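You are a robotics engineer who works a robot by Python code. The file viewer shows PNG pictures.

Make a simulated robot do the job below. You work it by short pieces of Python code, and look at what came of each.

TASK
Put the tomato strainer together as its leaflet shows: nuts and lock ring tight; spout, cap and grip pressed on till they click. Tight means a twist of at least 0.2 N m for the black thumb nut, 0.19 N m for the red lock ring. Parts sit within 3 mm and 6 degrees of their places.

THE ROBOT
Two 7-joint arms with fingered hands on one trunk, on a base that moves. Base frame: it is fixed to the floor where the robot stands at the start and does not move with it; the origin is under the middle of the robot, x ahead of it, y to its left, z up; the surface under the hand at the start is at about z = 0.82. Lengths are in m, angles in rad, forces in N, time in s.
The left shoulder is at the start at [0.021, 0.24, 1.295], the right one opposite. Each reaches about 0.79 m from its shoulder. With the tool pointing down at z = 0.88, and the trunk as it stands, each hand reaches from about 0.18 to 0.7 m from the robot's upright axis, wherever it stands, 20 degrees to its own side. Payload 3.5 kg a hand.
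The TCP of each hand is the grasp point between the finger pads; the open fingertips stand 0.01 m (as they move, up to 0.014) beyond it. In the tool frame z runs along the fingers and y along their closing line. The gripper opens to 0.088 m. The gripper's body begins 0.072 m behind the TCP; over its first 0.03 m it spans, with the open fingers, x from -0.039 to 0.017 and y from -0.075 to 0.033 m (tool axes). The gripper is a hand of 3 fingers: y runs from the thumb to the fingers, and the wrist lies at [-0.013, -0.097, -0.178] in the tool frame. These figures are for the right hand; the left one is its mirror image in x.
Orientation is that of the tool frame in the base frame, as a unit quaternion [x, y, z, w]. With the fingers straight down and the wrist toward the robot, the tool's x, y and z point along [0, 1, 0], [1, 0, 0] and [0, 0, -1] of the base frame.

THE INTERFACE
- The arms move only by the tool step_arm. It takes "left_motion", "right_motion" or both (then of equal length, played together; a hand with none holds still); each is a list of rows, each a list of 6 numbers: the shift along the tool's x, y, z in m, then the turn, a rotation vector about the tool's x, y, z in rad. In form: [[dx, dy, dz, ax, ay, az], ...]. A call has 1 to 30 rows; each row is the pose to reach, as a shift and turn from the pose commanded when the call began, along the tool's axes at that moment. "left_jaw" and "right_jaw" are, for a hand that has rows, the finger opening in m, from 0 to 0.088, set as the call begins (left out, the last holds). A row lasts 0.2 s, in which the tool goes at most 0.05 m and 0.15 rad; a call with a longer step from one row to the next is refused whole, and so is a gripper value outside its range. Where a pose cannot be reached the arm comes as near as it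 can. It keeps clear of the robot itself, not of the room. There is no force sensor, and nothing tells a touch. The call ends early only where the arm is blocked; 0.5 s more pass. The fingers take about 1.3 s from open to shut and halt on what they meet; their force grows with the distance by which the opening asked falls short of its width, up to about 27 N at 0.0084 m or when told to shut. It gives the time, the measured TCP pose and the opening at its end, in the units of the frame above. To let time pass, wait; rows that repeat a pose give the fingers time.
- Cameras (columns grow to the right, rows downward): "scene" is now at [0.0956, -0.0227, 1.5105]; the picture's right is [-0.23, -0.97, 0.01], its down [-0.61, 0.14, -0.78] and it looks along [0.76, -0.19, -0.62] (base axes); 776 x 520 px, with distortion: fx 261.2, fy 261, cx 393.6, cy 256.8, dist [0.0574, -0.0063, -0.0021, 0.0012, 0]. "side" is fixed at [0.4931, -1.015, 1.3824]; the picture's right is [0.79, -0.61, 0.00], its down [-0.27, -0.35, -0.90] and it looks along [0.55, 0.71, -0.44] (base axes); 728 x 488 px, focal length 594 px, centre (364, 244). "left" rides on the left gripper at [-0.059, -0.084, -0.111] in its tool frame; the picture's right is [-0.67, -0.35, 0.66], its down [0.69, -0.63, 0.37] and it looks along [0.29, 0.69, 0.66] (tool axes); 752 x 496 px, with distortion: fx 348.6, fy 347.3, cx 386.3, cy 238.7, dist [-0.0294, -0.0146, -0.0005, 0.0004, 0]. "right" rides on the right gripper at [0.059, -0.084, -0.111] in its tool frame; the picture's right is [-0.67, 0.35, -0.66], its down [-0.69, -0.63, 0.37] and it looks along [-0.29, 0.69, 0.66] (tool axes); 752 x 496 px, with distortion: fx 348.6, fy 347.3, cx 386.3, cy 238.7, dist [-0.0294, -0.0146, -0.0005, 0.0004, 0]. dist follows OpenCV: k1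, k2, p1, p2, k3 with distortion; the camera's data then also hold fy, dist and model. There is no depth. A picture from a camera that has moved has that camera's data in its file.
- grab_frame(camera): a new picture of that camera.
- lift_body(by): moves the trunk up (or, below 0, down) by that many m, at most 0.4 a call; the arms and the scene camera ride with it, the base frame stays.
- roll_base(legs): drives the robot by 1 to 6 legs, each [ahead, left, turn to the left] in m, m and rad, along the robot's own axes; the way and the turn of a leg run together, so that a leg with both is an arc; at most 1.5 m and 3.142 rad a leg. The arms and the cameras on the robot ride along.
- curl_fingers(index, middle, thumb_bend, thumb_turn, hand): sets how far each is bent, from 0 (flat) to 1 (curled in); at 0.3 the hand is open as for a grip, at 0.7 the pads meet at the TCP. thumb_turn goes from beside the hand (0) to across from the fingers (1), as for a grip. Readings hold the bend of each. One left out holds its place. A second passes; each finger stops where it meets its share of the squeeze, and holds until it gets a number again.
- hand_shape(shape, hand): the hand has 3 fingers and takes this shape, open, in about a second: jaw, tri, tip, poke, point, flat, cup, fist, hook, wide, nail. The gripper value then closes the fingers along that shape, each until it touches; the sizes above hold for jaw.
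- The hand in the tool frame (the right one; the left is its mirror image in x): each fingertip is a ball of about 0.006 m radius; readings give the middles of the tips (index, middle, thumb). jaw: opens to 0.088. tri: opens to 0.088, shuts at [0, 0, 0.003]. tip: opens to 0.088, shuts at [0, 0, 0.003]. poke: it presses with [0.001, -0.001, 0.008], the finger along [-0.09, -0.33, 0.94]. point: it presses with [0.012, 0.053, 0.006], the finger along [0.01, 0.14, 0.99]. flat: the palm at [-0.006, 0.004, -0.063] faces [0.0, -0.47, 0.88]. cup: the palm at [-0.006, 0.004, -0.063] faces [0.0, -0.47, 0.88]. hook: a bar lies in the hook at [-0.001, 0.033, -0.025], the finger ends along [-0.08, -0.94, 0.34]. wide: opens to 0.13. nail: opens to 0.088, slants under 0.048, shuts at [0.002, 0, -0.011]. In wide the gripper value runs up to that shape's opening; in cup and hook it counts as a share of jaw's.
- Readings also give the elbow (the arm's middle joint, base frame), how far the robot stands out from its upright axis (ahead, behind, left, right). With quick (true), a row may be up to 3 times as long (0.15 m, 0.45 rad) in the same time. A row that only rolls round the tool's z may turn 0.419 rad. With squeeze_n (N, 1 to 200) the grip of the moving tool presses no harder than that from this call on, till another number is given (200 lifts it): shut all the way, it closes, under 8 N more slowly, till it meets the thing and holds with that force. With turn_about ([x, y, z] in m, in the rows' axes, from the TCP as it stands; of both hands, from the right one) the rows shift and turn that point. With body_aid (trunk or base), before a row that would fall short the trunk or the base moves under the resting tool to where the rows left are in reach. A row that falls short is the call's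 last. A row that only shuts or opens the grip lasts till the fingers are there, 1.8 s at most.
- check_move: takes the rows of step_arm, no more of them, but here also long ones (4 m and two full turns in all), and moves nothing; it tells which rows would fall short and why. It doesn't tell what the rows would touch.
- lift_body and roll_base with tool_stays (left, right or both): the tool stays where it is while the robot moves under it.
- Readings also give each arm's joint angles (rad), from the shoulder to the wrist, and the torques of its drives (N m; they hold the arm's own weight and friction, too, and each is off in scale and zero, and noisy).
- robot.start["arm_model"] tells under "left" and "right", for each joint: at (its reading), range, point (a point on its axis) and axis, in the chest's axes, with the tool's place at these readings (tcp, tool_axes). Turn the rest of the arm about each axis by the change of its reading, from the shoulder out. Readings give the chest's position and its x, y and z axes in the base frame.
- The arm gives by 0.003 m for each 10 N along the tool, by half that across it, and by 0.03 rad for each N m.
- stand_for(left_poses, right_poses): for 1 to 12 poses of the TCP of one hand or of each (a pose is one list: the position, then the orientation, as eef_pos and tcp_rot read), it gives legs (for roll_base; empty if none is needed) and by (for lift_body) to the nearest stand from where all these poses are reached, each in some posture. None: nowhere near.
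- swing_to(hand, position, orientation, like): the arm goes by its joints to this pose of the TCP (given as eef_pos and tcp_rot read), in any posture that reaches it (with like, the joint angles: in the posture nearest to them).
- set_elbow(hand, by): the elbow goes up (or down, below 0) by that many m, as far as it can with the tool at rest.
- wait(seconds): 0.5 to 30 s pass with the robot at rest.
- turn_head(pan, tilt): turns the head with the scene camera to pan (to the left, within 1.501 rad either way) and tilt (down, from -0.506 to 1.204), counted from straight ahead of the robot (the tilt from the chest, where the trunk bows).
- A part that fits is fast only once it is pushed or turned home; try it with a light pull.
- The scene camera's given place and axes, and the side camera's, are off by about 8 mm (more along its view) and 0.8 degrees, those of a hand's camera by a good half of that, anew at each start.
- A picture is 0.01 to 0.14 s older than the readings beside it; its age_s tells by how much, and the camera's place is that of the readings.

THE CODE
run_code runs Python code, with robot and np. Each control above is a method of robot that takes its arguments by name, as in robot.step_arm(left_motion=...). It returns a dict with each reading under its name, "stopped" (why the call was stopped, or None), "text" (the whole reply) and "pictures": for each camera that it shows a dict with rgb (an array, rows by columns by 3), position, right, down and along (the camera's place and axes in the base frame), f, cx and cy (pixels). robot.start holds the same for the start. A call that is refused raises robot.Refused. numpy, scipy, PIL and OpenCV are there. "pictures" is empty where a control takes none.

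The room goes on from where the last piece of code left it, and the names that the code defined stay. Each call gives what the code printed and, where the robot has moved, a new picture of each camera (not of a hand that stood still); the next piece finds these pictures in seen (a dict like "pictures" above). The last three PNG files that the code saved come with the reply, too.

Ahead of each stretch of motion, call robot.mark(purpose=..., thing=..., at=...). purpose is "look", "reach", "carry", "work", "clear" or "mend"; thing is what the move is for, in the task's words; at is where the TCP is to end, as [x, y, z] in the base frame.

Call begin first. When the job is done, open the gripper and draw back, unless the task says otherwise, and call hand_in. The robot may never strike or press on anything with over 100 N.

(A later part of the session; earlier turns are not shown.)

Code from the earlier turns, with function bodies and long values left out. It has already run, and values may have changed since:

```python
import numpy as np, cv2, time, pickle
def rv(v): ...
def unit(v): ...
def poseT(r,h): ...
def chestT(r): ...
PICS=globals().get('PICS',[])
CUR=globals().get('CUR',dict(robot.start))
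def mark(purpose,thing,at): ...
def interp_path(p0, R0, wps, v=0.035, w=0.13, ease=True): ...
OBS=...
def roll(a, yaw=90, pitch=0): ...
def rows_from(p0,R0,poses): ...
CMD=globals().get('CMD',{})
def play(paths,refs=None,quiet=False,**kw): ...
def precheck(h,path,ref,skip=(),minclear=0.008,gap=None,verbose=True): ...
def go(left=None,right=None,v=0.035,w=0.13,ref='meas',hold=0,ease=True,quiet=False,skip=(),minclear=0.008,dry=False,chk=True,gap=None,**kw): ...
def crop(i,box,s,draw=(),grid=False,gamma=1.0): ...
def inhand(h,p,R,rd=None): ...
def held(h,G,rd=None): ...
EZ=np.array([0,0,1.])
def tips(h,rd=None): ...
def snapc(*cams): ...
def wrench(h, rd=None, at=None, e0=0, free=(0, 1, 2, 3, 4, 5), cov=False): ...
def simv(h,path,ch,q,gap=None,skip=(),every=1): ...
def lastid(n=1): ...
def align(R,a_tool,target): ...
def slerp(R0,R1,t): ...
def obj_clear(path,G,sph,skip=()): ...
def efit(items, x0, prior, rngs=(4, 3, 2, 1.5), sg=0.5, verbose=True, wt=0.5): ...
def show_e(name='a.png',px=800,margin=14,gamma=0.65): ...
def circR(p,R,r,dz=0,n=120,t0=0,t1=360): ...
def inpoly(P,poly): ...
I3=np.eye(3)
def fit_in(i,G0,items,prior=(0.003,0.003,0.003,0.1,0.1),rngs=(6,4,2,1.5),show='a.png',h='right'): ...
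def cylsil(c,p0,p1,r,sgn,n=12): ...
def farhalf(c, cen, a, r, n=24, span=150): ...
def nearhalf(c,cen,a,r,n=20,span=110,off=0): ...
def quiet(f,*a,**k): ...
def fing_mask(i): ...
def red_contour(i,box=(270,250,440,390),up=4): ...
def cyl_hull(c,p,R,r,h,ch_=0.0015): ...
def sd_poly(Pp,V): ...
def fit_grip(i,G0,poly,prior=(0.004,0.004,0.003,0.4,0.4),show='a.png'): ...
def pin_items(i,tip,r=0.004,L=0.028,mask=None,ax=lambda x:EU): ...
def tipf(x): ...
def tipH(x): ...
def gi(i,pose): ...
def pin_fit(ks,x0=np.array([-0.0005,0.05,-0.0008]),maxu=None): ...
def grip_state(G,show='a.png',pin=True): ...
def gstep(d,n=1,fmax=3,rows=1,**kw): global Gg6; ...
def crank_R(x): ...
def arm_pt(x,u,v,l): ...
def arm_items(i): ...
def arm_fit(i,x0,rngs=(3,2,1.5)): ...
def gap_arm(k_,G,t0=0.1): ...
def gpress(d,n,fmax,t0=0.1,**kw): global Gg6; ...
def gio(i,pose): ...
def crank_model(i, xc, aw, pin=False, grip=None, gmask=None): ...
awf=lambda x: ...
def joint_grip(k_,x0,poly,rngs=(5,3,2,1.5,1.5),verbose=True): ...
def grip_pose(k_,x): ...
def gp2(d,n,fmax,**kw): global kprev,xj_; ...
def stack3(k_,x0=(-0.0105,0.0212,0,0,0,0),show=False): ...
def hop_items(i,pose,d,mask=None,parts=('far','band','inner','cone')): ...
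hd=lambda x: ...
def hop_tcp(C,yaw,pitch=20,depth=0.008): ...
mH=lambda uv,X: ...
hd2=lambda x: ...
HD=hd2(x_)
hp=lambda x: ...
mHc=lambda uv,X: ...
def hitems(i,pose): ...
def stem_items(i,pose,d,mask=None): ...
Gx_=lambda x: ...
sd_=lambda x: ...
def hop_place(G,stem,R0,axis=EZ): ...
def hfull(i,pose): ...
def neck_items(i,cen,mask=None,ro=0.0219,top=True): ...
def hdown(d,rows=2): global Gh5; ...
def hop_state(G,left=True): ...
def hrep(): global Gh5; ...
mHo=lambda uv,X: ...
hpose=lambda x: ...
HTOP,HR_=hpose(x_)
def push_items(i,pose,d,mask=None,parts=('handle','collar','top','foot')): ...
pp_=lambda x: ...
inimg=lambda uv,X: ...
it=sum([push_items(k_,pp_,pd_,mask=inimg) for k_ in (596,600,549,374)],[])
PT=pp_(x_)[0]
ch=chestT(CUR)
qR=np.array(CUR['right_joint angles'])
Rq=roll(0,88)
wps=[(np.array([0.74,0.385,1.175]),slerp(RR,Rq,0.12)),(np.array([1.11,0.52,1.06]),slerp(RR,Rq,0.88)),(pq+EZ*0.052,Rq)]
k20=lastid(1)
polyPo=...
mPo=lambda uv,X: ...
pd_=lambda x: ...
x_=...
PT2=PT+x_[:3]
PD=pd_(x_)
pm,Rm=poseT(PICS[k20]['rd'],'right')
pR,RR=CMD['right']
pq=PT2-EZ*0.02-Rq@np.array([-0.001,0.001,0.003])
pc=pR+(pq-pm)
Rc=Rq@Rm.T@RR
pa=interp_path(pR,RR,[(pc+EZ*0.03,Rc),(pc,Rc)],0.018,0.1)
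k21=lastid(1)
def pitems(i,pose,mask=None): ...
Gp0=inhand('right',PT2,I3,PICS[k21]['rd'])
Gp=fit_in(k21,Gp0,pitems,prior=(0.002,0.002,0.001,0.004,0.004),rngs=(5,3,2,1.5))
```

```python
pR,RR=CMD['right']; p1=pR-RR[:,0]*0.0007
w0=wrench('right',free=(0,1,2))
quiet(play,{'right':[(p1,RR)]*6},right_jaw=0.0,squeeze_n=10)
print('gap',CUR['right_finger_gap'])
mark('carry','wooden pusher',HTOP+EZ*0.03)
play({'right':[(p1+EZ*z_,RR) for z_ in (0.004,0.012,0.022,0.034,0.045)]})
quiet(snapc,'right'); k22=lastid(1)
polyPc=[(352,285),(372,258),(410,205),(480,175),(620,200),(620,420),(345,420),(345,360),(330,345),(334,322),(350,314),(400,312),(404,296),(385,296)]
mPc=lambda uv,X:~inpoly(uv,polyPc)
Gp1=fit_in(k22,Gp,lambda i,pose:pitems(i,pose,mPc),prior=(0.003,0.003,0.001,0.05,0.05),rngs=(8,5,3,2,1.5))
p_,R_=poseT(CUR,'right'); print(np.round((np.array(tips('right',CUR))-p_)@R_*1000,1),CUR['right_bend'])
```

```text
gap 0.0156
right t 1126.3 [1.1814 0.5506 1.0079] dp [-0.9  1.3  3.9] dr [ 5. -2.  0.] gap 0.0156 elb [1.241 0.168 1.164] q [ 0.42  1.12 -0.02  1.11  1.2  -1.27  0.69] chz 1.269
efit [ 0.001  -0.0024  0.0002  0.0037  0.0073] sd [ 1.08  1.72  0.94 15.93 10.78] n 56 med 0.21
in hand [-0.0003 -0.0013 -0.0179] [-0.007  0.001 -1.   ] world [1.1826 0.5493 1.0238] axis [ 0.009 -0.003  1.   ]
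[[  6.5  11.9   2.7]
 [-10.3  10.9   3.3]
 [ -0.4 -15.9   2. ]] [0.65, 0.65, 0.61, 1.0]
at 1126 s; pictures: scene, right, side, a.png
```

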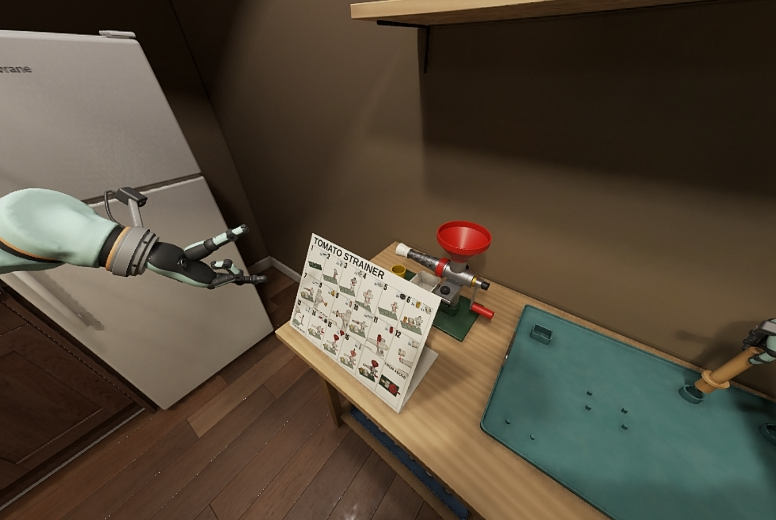

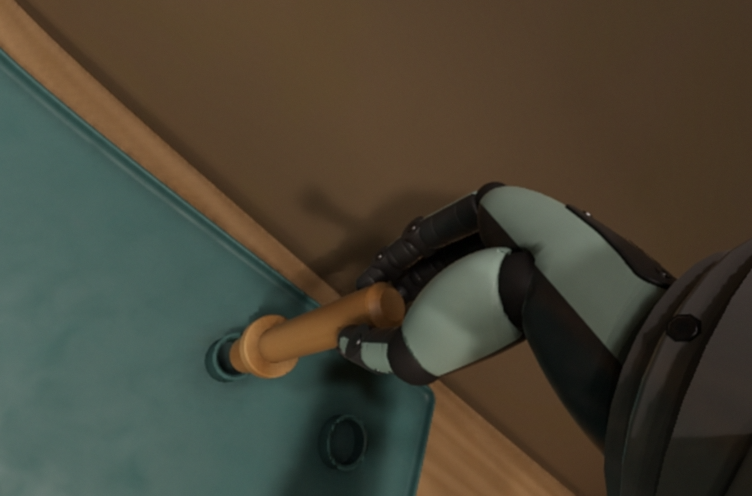

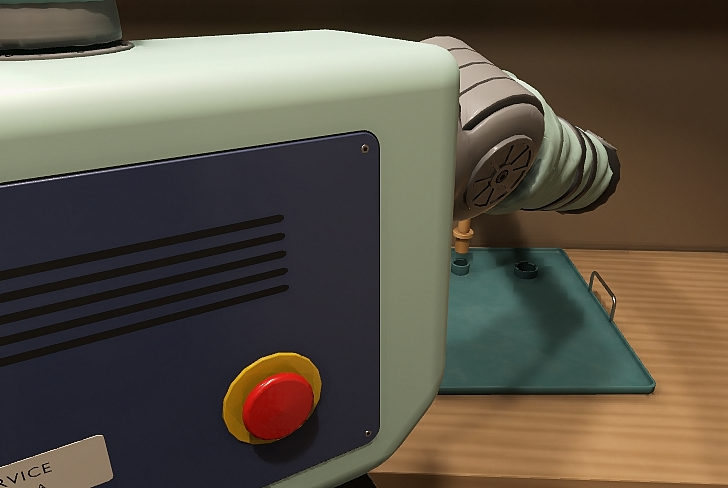

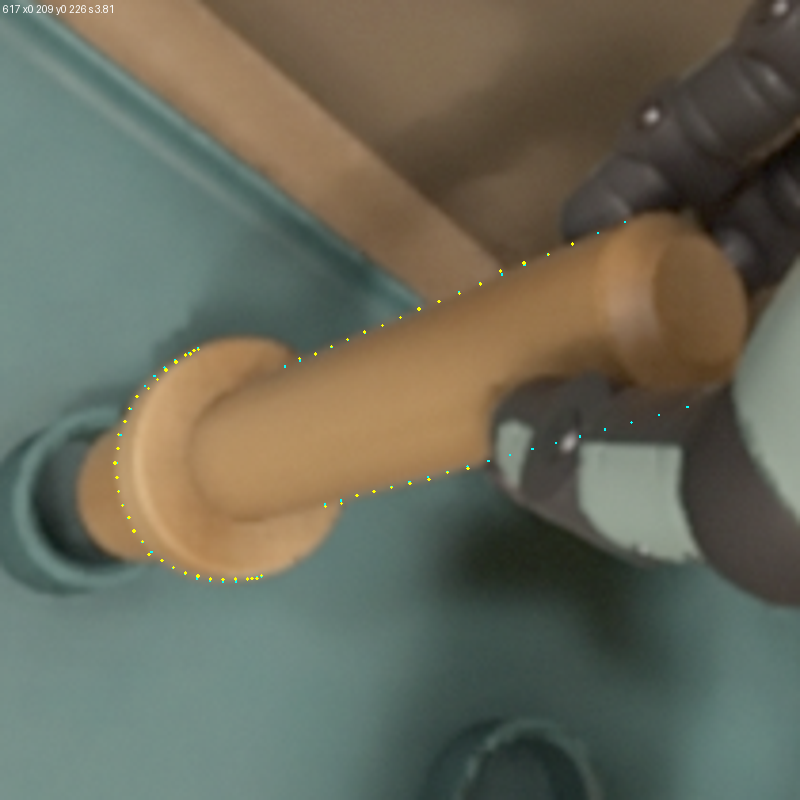

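```python
OBS.pop('pusher',None); OBS.pop('pusherB',None); LP=0.1515
ch=chestT(CUR); qR=np.array(CUR['right_joint angles']); pR,RR=CMD['right']
def push_place(G,foot,R0):
    Rt=align(R0,G[1][:,2],EZ); return np.array(foot)+EZ*LP-Rt@G[0],Rt
dirn=np.array([np.cos(np.radians(140)),np.sin(np.radians(140)),0]); R2=roll(0,132)
HX0=np.r_[HTOP[:2],0]
pA,RA=push_place(Gp1,HX0-dirn*0.10+EZ*1.14,R2); pB,_=push_place(Gp1,HX0-dirn*0.04+EZ*1.138,R2); pC,_=push_place(Gp1,HX0-dirn*0.003+EZ*1.085,R2)
wps=[(np.array([1.13,0.50,1.06]),slerp(RR,RA,0.1)),(np.array([0.84,0.375,1.235]),slerp(RR,RA,0.75)),(pA,RA),(pB,RA),(pC,RA)]
pa=interp_path(pR,RR,wps,0.03,0.1); print(len(pa)); simv('right',pa,ch,qR,0.016,(),2)
sphP=[np.r_[0,0,-0.14,0.016],np.r_[0,0,-0.112,0.02],np.r_[0,0,-0.07,0.011]]
print(obj_clear(pa[:-4],Gp1,sphP))
print(robot.check_move(right_motion=rows_from(pR,RR,pa[::-1][::1][::-1][-30:]))['text'])
```

```text
26
0 [1.174 0.541 1.013] e 0.000 [ 0.4   1.13 -0.02  1.17  1.21 -1.3   0.73] m j4 1.13 sw 60 wall/finger 85 tray/finger 176
2 [1.14  0.51  1.049] e 0.000 [ 0.32  1.19  0.02  1.42  1.29 -1.45  0.91] m j4 1.09 sw 63 wall/finger 117 tray/finger 212
4 [1.097 0.486 1.08 ] e 0.000 [ 0.34  1.22  0.    1.59  1.36 -1.56  1.02] m j4 0.93 sw 63 wall/finger 140 shelf/wrist 236
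6 [1.051 0.466 1.108] e 0.000 [ 0.42  1.24 -0.05  1.7   1.44 -1.67  1.11] m j4 0.82 sw 63 wall/finger 159 shelf/wrist 212
8 [1.004 0.446 1.136] e 0.000 [ 0.55  1.23 -0.13  1.77  1.52 -1.78  1.2 ] m j4 0.74 sw 63 wall/finger 179 shelf/wrist 189
10 [0.957 0.425 1.165] e 0.000 [ 0.7   1.21 -0.22  1.82  1.6  -1.89  1.29] m j4 0.69 sw 63 shelf/wrist 169 wall/finger 199
12 [0.91  0.405 1.193] e 0.000 [ 0.87  1.16 -0.31  1.84  1.68 -1.99  1.36] m j4 0.68 sw 63 shelf/wrist 153 wall/finger 219
14 [0.863 0.385 1.221] e 0.000 [ 1.04  1.09 -0.41  1.82  1.75 -2.07  1.43] m j4 0.69 sw 63 shelf/wrist 140 hopperA/finger 191
16 [0.811 0.376 1.243] e 0.000 [ 1.19  0.97 -0.48  1.72  1.76 -2.12  1.42] m j6 0.75 sw 60 shelf/wrist 128 hopperA/finger 164
18 [0.754 0.379 1.257] e 0.000 [ 1.31  0.82 -0.52  1.54  1.7  -2.1   1.33] m j6 0.76 sw 60 shelf/wrist 113 hopperA/finger 142
20 [0.698 0.382 1.272] e 0.000 [ 1.42  0.66 -0.54  1.32  1.61 -2.05  1.19] m j6 0.82 sw 57 shelf/wrist 97 hopperA/finger 141
22 [0.652 0.415 1.272] e 0.000 [ 1.55  0.5  -0.55  0.93  1.43 -1.85  0.93] m j4 0.89 sw 54 shelf/wrist 72 hopperA/finger 139
24 [0.623 0.439 1.231] e 0.000 [ 1.59  0.39 -0.58  0.64  1.31 -1.61  0.72] m j4 0.60 sw 57 shelf/wrist 94 hopperA/finger 98
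25 [0.617 0.445 1.219] e 0.000 [ 1.61  0.36 -0.59  0.54  1.28 -1.53  0.65] m j4 0.50 sw 60 hopperA/finger 86 hopperM/finger 103
hopperA 13 hopperM 34 tray 48
every row is in reach
right fingertips at the last pose, as now bent (base frame): [[0.751, -0.038, 1.217], [0.767, -0.039, 1.217], [0.758, -0.066, 1.218]]
at 1126 s; pictures: scene, side
```

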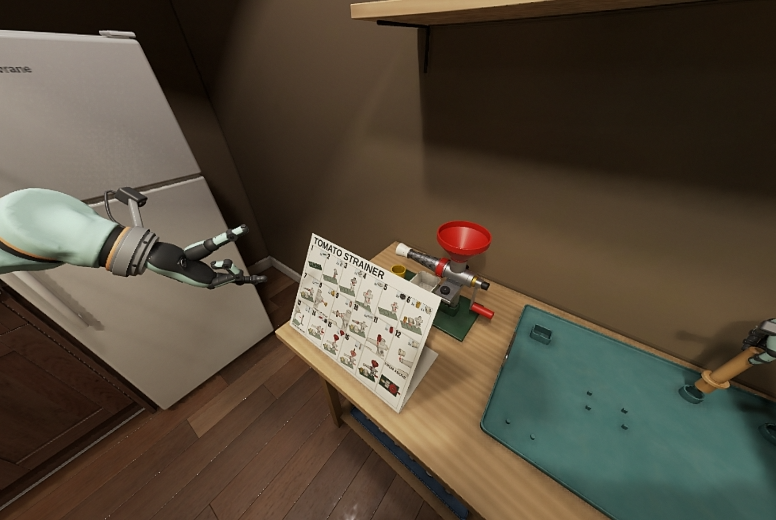

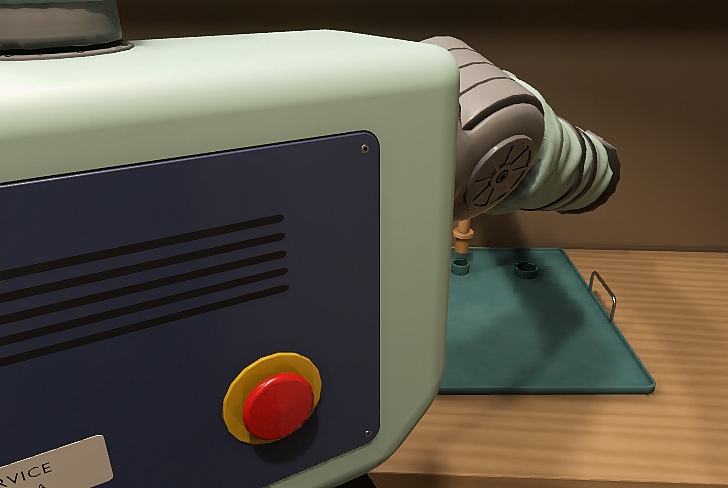

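```python
pC,_=push_place(Gp1,HX0-dirn*0.003+EZ*1.10,R2)
wps=[(np.array([1.13,0.50,1.06]),slerp(RR,RA,0.1)),(np.array([0.84,0.375,1.24]),slerp(RR,RA,0.75)),(pA+EZ*0.006,RA),(pB+EZ*0.005,RA),(pC,RA)]
go(right=wps,v=0.03,w=0.1,ref='cmd',gap=0.016)
quiet(snapc,'right','left'); k23,kL=lastid(2)
Gp2=fit_in(k23,Gp1,lambda i,pose:pitems(i,pose,mPc),prior=(0.003,0.003,0.001,0.05,0.05),rngs=(8,5,3,2,1.5))
p_,R_=poseT(CUR,'right'); print(np.round((np.array(tips('right',CUR))-p_)@R_*1000,1),CUR['right_bend'])
crop(k23,(130,230,430,480),3.4,gamma=0.7).save('b.png')
```

```text
right n 26 err 0.0000 margin j4 0.44 | q [ 1.66  0.35 -0.58  0.48  1.29 -1.54  0.63] elb [0.893 0.195 1.327] | shelf/wrist 69 wall/finger 85 hopperA/finger 101 hopperM/finger 118
right t 1132.0 [0.612  0.4435 1.2358] dp [-4.7 -1.   2.2] dr [ 1. -3.  2.] gap 0.0139 elb [0.895 0.197 1.329] q [ 1.66  0.35 -0.6   0.5   1.31 -1.55  0.65] chz 1.271
efit [ 0.001  -0.0011 -0.     -0.001  -0.0213] sd [ 1.    1.64  0.93 15.18  9.88] n 56 med 0.17
in hand [ 0.0007 -0.0024 -0.0179] [ 0.014  0.001 -1.   ] world [0.6137 0.4409 1.2525] axis [-0.017 -0.014  1.   ]
[[  6.5  11.9   2.7]
 [-10.3  10.9   3.3]
 [ -0.4 -15.9   2. ]] [0.65, 0.66, 0.62, 1.0]
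at 1132 s; pictures: scene, right, side, a.png, b.png
```

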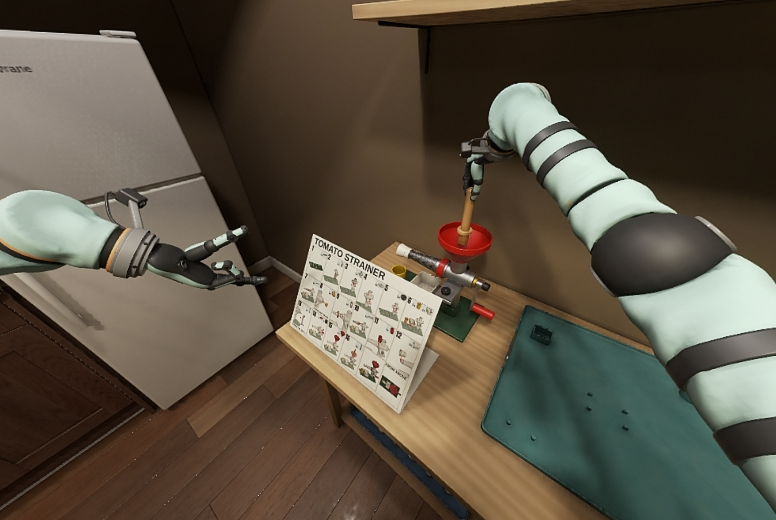

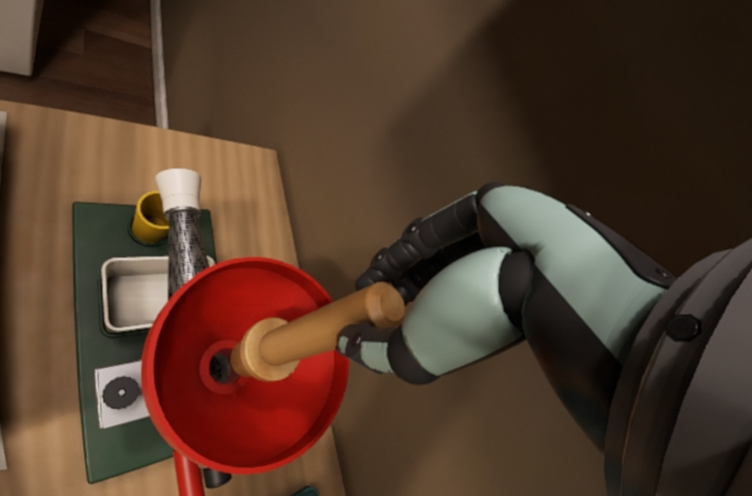

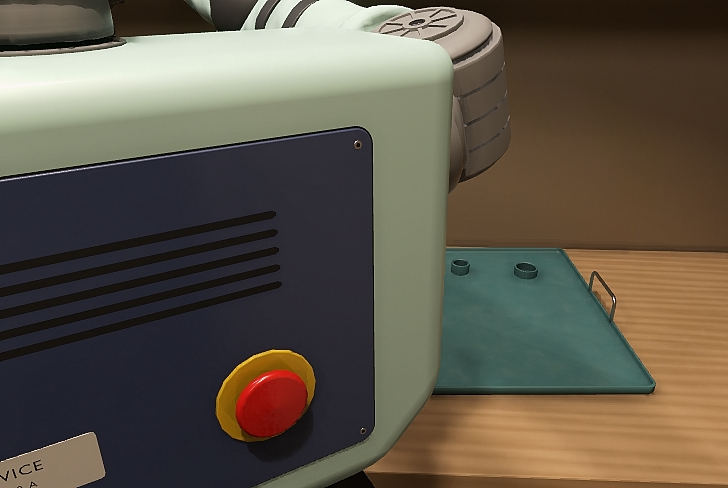

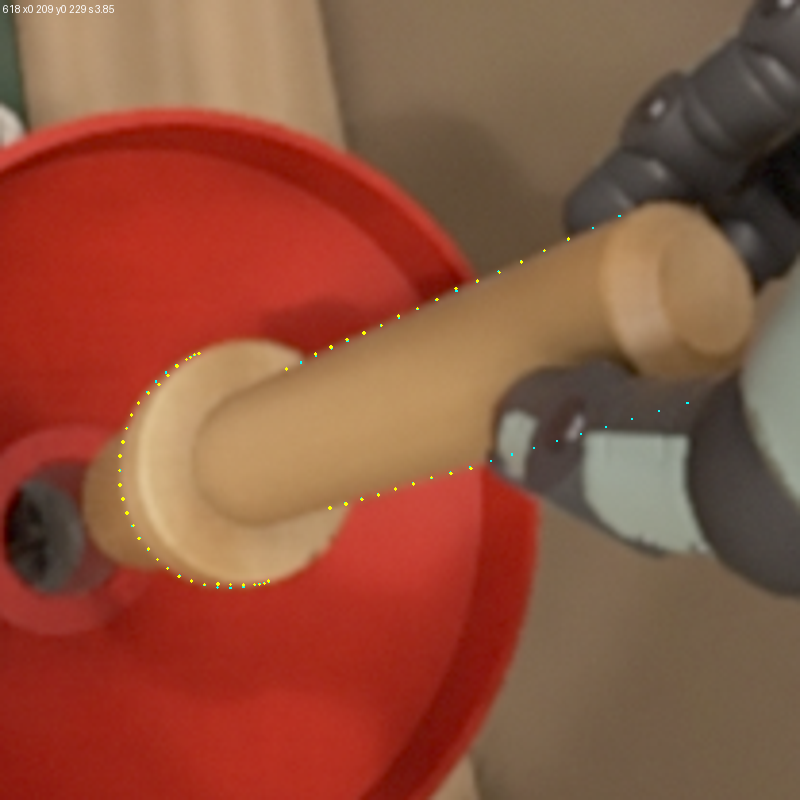

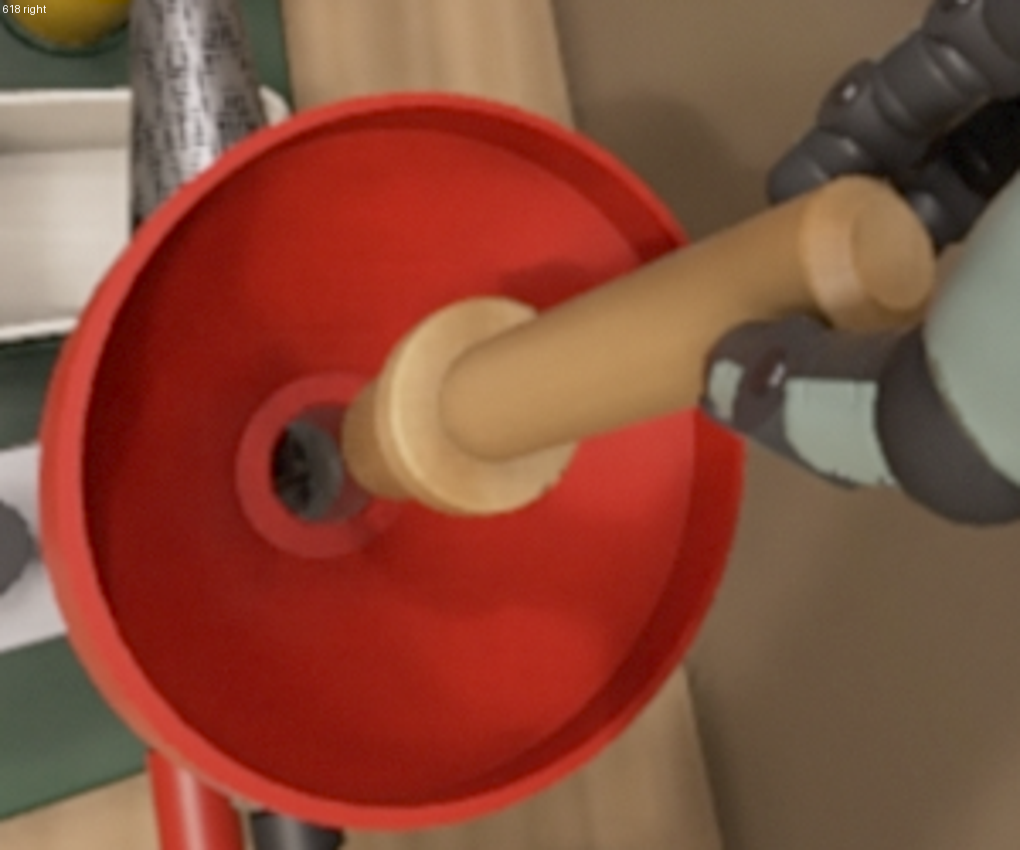

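```python
def in_pusher(i,G):
    c=PICS[i]; p,R=held('right',G,c['rd'])
    polys=[cyl_hull(c,p,R,0.0125,0.11),cyl_hull(c,p-R[:,2]*0.107,R,0.0207,0.009,0.0001),cyl_hull(c,p-R[:,2]*0.115,R,0.0145,0.038,0.0001)]
    return lambda uv,X:~(inpoly(uv,polyPc)|np.any([inpoly(uv,pl) for pl in polys],axis=0))
def hop_top_items(i,pose,d,mask):
    c=PICS[i]; P=lambda x:pose(x)[0]; R_=lambda x:pose(x)[1]; A=lambda x:pose(x)[1][:,2]
    return [(i,lambda x:farhalf(c,P(x)-A(x)*0.0004,A(x),HD['R']-0.0003,50,200),mask),(i,lambda x:nearhalf(c,P(x)-A(x)*0.0003,A(x),HD['Ri'],30,130),mask),
            (i,lambda x:circR(P(x),R_(x),d(x)['rt'],-d(x)['zt'],40),mask),(i,lambda x:circR(P(x),R_(x),d(x)['rl'],-d(x)['zt'],40),mask)]
mP=in_pusher(k23,Gp2)
td=lambda x:{'rt':0.0135+x[5],'rl':0.021+x[6],'zt':0.071+x[7]}
hpose=lambda x:(HTOP+x[:3],rv(np.r_[x[3:5],0]))
x_=efit(hop_top_items(k23,hpose,td,mP),np.zeros(8),(0.004,0.004,0.003,0.005,0.005,0.002,0.002,0.004),rngs=(8,5,3,2,1.5)); show_e('a.png')
TD=td(x_); Ht,HR_=hpose(x_); thr=Ht-HR_[:,2]*TD['zt']; print(TD,np.round(Ht,4),np.round(thr,4))
rd_=PICS[k23]['rd']; Gx_=lambda x:held('right',(Gp2[0]+x[:3],Gp2[1]@rv(np.r_[x[3:5],0])),rd_)
def foot_items(i,pose,rf): return [(i,lambda x:nearhalf(PICS[i],pose(x)[0]-pose(x)[1][:,2]*(LP-0.001),pose(x)[1][:,2],rf(x),20,130),None)]
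x_=efit(pitems(k23,Gx_,mPc)+foot_items(k23,Gx_,lambda x:0.0125+x[5]),np.zeros(6),(0.0015,0.0015,0.001,0.02,0.02,0.001),rngs=(3,2,1.5)); show_e('b.png')
rF=0.0125+x_[5]; Gp2=(Gp2[0]+x_[:3],Gp2[1]@rv(np.r_[x_[3:5],0])); pp,Rp_=held('right',Gp2,rd_); foot=pp-Rp_[:,2]*LP
print('rF',rF,'foot-throat',np.round((foot-thr)*1000,1),'axis',np.round(Rp_[:,2],3),np.round(Gp2[0]*1000,1))
```

```text
efit [ 0.002  -0.0008  0.0012 -0.      0.0024 -0.     -0.0003  0.    ] sd [0.14 0.15 0.41 4.48 2.76 0.21 0.18 1.13] n 119 med 0.19
{'rt': np.float64(0.013468210667121847), 'rl': np.float64(0.020683500792099307), 'zt': np.float64(0.07103669329856192)} [0.6174 0.4448 1.1244] [0.6172 0.4448 1.0533]
efit [ 0.0001 -0.0002 -0.      0.0018 -0.0009  0.0003] sd [0.56 0.87 0.92 7.89 5.56 0.34] n 75 med 0.14
rF 0.012827885200666843 foot-throat [-0.9 -1.8 47.7] axis [-0.017 -0.015  1.   ] [  0.8  -2.6 -17.9]
at 1132 s; pictures: a.png, b.png
```

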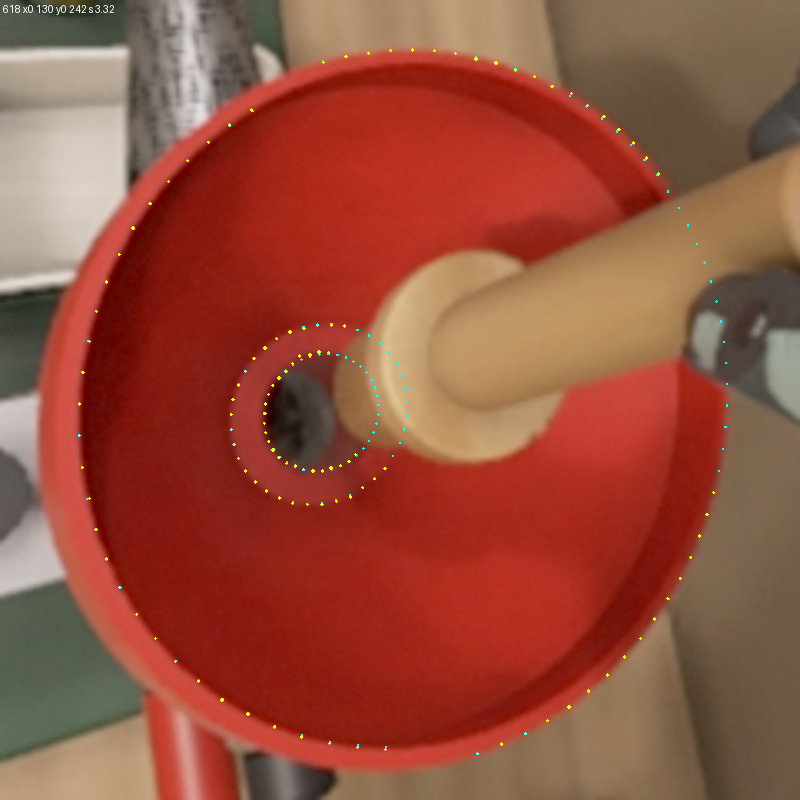

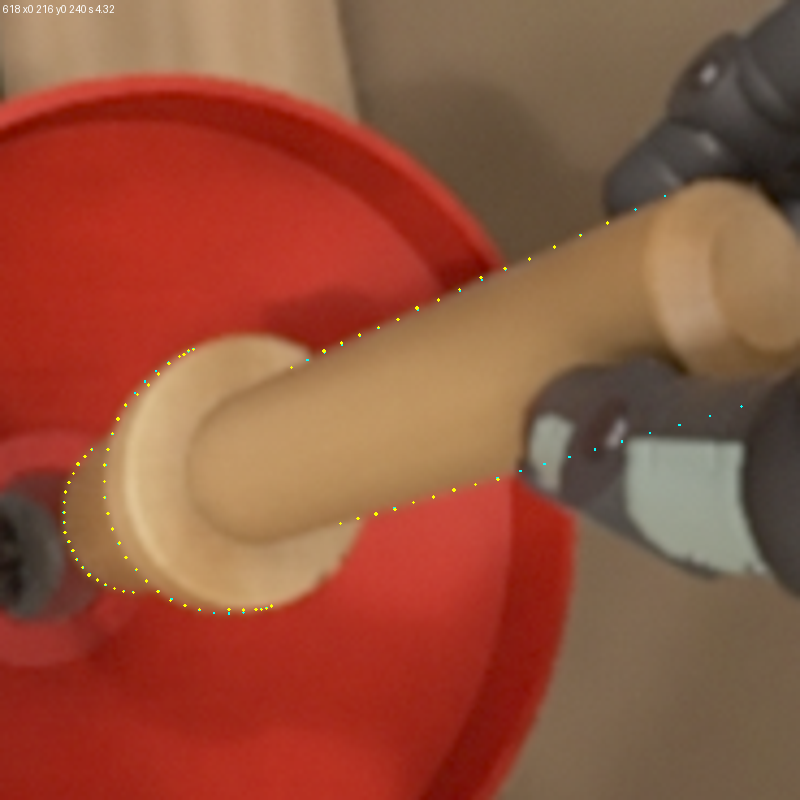

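```python
pm,Rm=poseT(PICS[k23]['rd'],'right'); pR,RR=CMD['right']
p_,R_=push_place(Gp2,thr+EZ*0.005,Rm); pc=pR+(p_-pm); Rc=R_@Rm.T@RR
pa=interp_path(pR,RR,[(pc+EZ*0.015,Rc),(pc,Rc)],0.014,0.05)
precheck('right',pa,CMD['right'],(),0.01,0.016)
play({'right':pa})
w0=wrench('right',free=(0,1,2))
def pstate(throat=True):
    global Gp2,thr,Ht
    F=wrench('right',free=(0,1,2))[:3]-w0[:3]
    quiet(snapc,'right'); k_=lastid(1); rd_=PICS[k_]['rd']
    its=(lambda i,pose:pitems(i,pose,mPc)+foot_items(i,pose,lambda x:rF)) if throat else (lambda i,pose:pitems(i,pose,mPc))
    Gp2=quiet(fit_in,k_,Gp2,its,prior=(0.001,0.001,0.001,0.02,0.02),rngs=(5,3,2,1.5),show='b.png')
    hp_=lambda x:(Ht+x[:3],rv(np.r_[x[3:5],0])); it=hop_top_items(k_,hp_,lambda x:TD,in_pusher(k_,Gp2))
    x=quiet(efit,it if throat else it[:2],np.zeros(5),(0.003,0.003,0.003,0.005,0.005),rngs=(6,4,3,2,1.5)); show_e('a.png')
    Ht,R_=hp_(x); thr=Ht-R_[:,2]*TD['zt']; pp,Rp_=held('right',Gp2,rd_); foot=pp-Rp_[:,2]*LP
    print(k_,'F',np.round(F,1),'foot-throat',np.round((foot-thr)*1000,1),'axis',np.round(Rp_[:,2],3),'inhand',np.round(Gp2[0]*1000,1),'gap',CUR['right_finger_gap'])
    return k_,foot-thr,Rp_[:,2]
k24,dF,aP=pstate()
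```

```text
right n 5 err 0.0000 margin j4 0.50 | q [ 1.53  0.39 -0.6   0.62  1.29 -1.5   0.67] elb [0.909 0.209 1.293] | hopperA/finger 58 hopperM/finger 75 shelf/wrist 94 hopperB/finger 103
right t 1134.0 [0.6198 0.4462 1.1931] dp [-0.  -2.2  2.2] dr [ 2. -3.  0.] gap 0.0139 elb [0.914 0.21  1.29 ] q [ 1.52  0.39 -0.6   0.67  1.28 -1.53  0.7 ] chz 1.271
620 F [0. 0. 0.] foot-throat [4.1 0.4 3.8] axis [-0.003 -0.005  1.   ] inhand [  0.7  -2.5 -17.8] gap 0.0139
at 1134 s; pictures: scene, right, side, b.png, a.png
```

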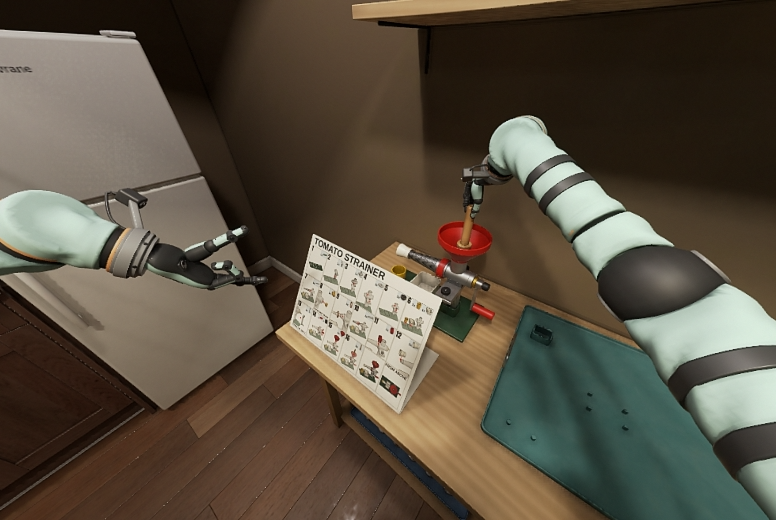

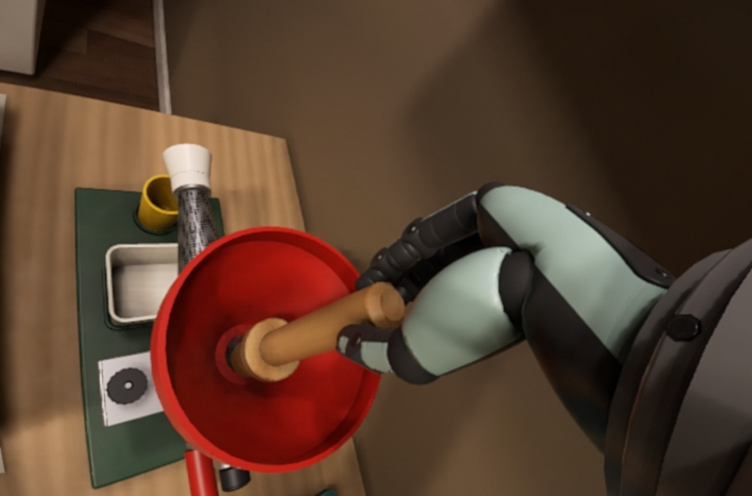

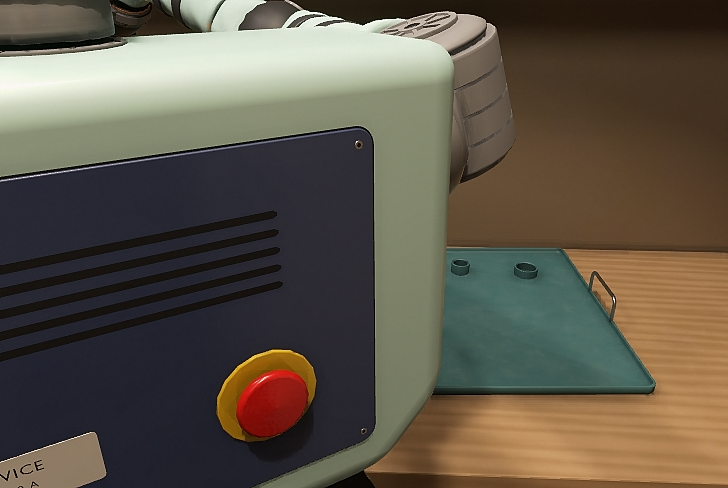

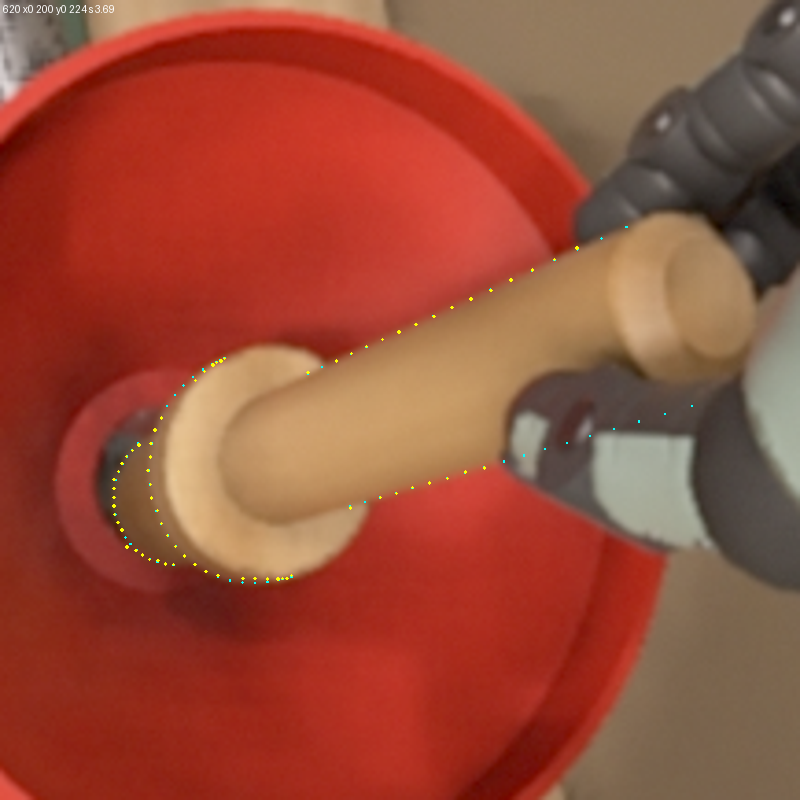

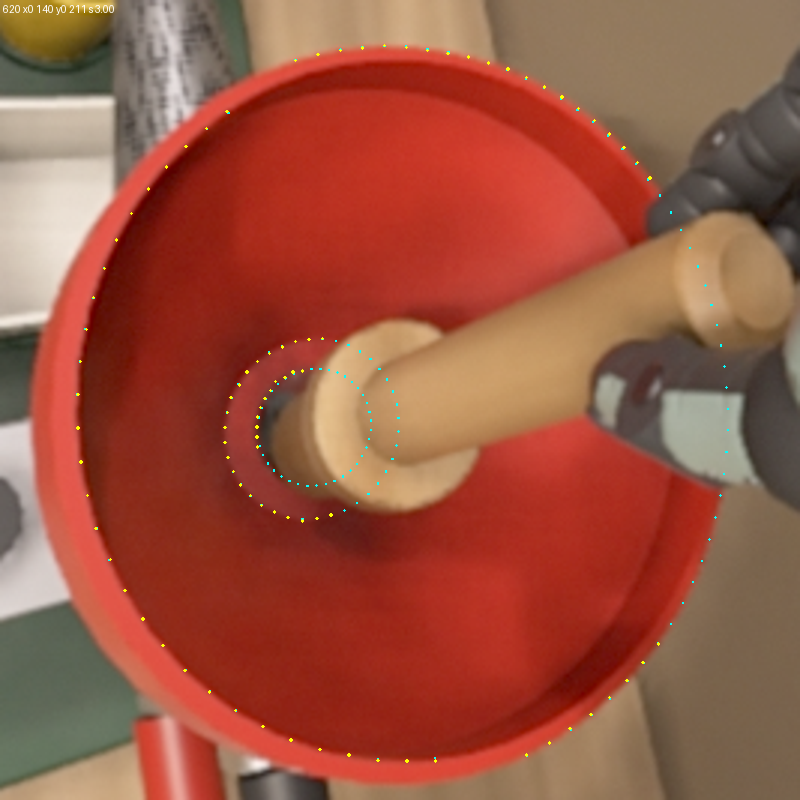

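```python
pR,RR=CMD['right']; d_=np.array([-dF[0],-dF[1],-0.001])
quiet(play,{'right':[(pR+d_*0.6,RR),(pR+d_,RR)]})
k24,dF,aP=pstate()
```

```text
621 F [-0.4  0.4  0.3] foot-throat [1.1 4.2 3.1] axis [-0.002 -0.031  1.   ] inhand [  1.   -2.8 -18.1] gap 0.0139
at 1135 s; pictures: scene, right, side, b.png, a.png
```

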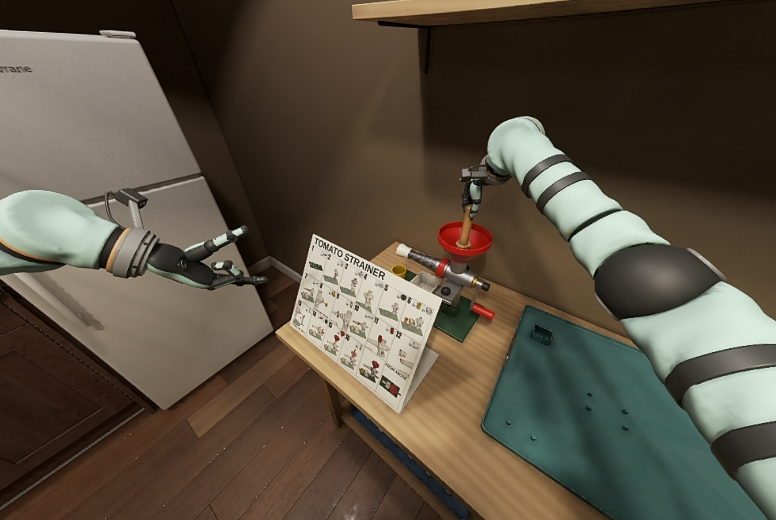

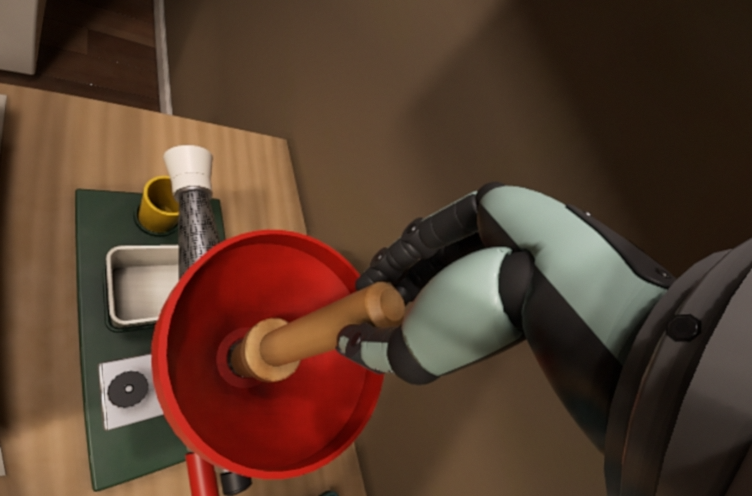

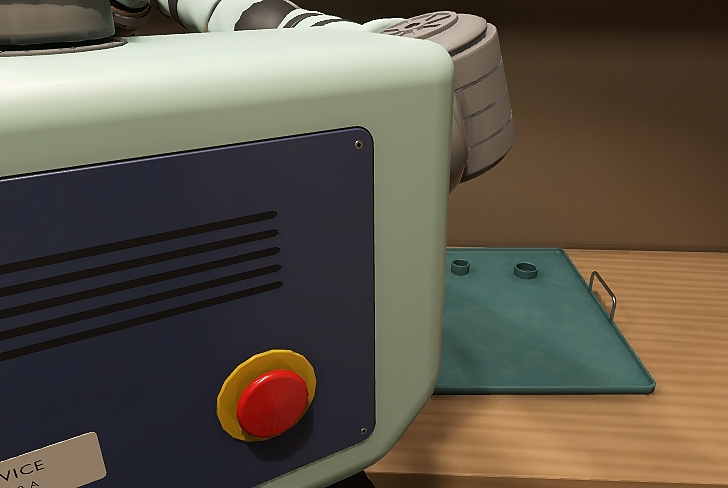

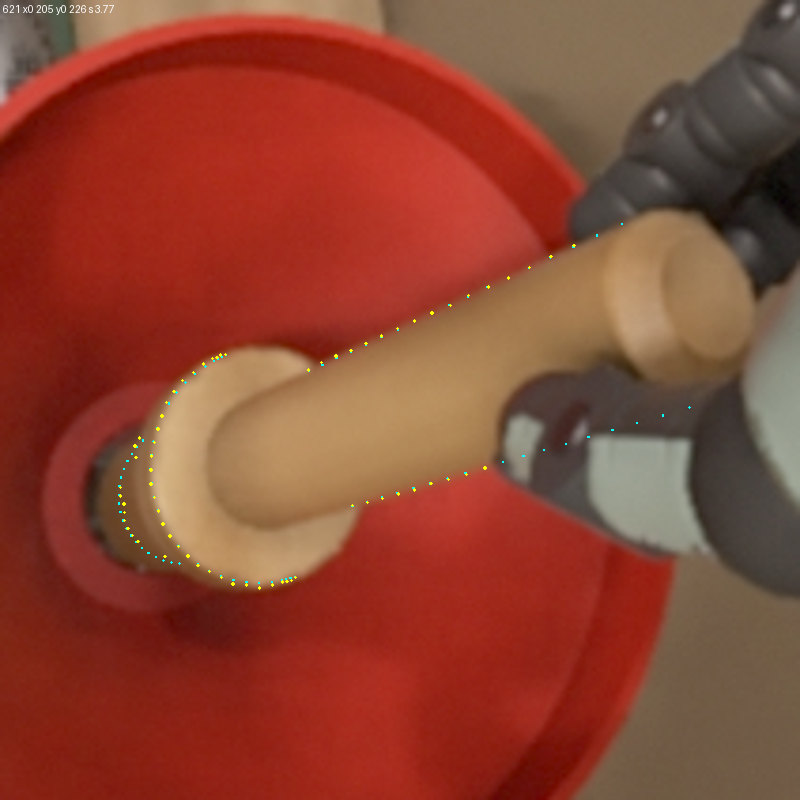

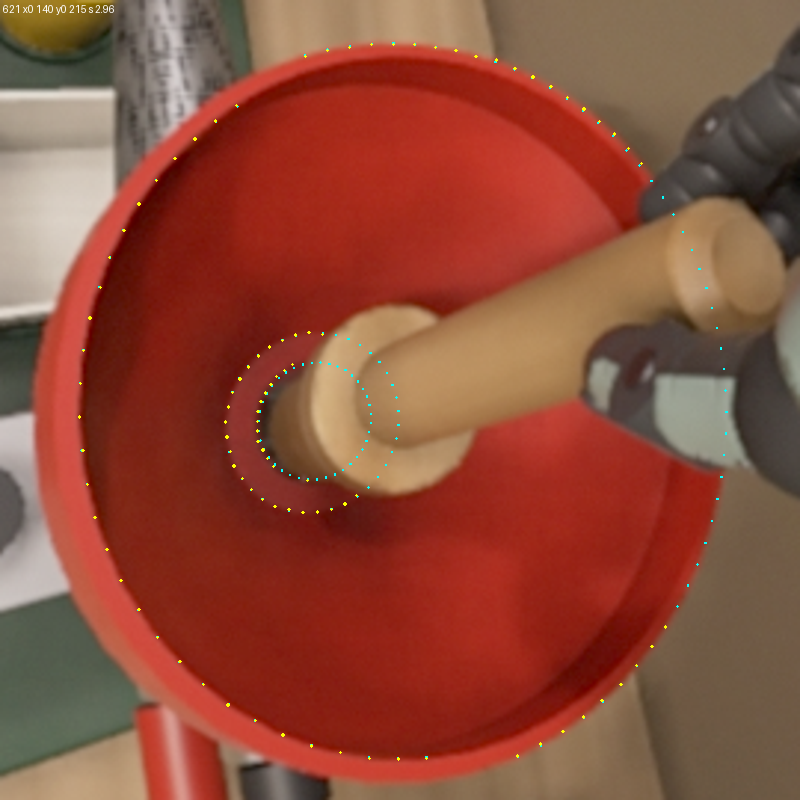

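```python
its=lambda i,pose:pitems(i,pose,mPc)+foot_items(i,pose,lambda x:rF)
Gs=(np.array([0.0007,-0.0025,-0.0178]),align(Gp2[1],EZ,unit(np.array([0.014,0.001,-1]))))
for k_ in (618,620,621):
    Gs=fit_in(k_,Gs,its,prior=(0.0005,0.0005,0.0005,0.005,0.005),rngs=(1.5,1.5),show='b.png')
Gp2=Gs; pp,Rp_=held('right',Gp2,PICS[621]['rd']); dF=pp-Rp_[:,2]*LP-thr; print(np.round(dF*1000,1),np.round(Rp_[:,2],3))
```

```text
efit [ 0.      0.     -0.      0.0006 -0.0006] sd [0.25 0.33 0.47 2.68 2.33] n 76 med 0.15
in hand [ 0.0007 -0.0025 -0.0178] [ 0.015  0.    -1.   ] world [0.6138 0.4408 1.2525] axis [-0.017 -0.014  1.   ]
efit [-0.0001 -0.      0.     -0.0005 -0.0011] sd [0.25 0.33 0.48 2.78 2.41] n 70 med 0.18
in hand [ 0.0006 -0.0025 -0.0178] [ 0.016  0.001 -1.   ] world [0.621  0.4455 1.2093] axis [-0.002 -0.004  1.   ]
efit [ 0.      0.0001 -0.     -0.0007 -0.0014] sd [0.25 0.33 0.48 2.91 2.46] n 65 med 0.17
in hand [ 0.0006 -0.0024 -0.0178] [ 0.017  0.001 -1.   ] world [0.6175 0.4459 1.2083] axis [-0.005 -0.003  1.   ]
[1.6 0.5 2.7] [-0.005 -0.003  1.   ]
at 1135 s; pictures: b.png
```

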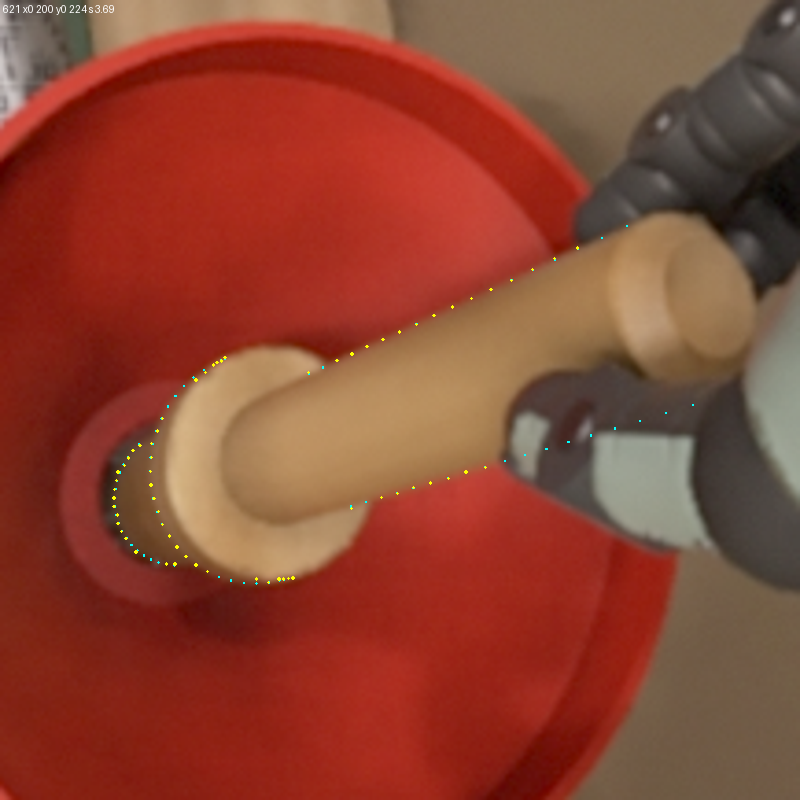

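```python
def pstate(throat=True):
    global Gp2,thr,Ht
    F=wrench('right',free=(0,1,2))[:3]-w0[:3]
    quiet(snapc,'right'); k_=lastid(1); rd_=PICS[k_]['rd']
    Gp2=quiet(fit_in,k_,Gp2,lambda i,pose:pitems(i,pose,mPc)+push_items(i,pose,lambda x:PD,parts=('top',)),prior=(0.0007,0.0007,0.001,0.008,0.008),rngs=(2.5,1.5,1.5),show='b.png')
    hp_=lambda x:(Ht+x[:3],rv(np.r_[x[3:5],0])); it=hop_top_items(k_,hp_,lambda x:TD,in_pusher(k_,Gp2))
    x=quiet(efit,it if throat else it[:2],np.zeros(5),(0.003,0.003,0.003,0.005,0.005),rngs=(6,4,3,2,1.5)); show_e('a.png')
    Ht,R_=hp_(x); thr=Ht-R_[:,2]*TD['zt']; pp,Rp_=held('right',Gp2,rd_); foot=pp-Rp_[:,2]*LP
    print(k_,'F',np.round(F,1),'foot-throat',np.round((foot-thr)*1000,1),'axis',np.round(Rp_[:,2],3),'inhand',np.round(Gp2[0]*1000,1),'gap',CUR['right_finger_gap'])
    return k_,foot-thr,Rp_[:,2]
pR,RR=CMD['right']; d_=np.array([-0.0017,-0.0005,0])
quiet(play,{'right':[(pR+d_,RR),(pR+d_-EZ*0.003,RR),(pR+d_-EZ*0.006,RR)]})
k24,dF,aP=pstate()
```

```text
622 F [-0.9  0.6  0. ] foot-throat [-0.6 -0.4 -2.7] axis [-0.008 -0.002  1.   ] inhand [  0.7  -2.3 -18. ] gap 0.0139
at 1136 s; pictures: scene, right, side, b.png, a.png
```

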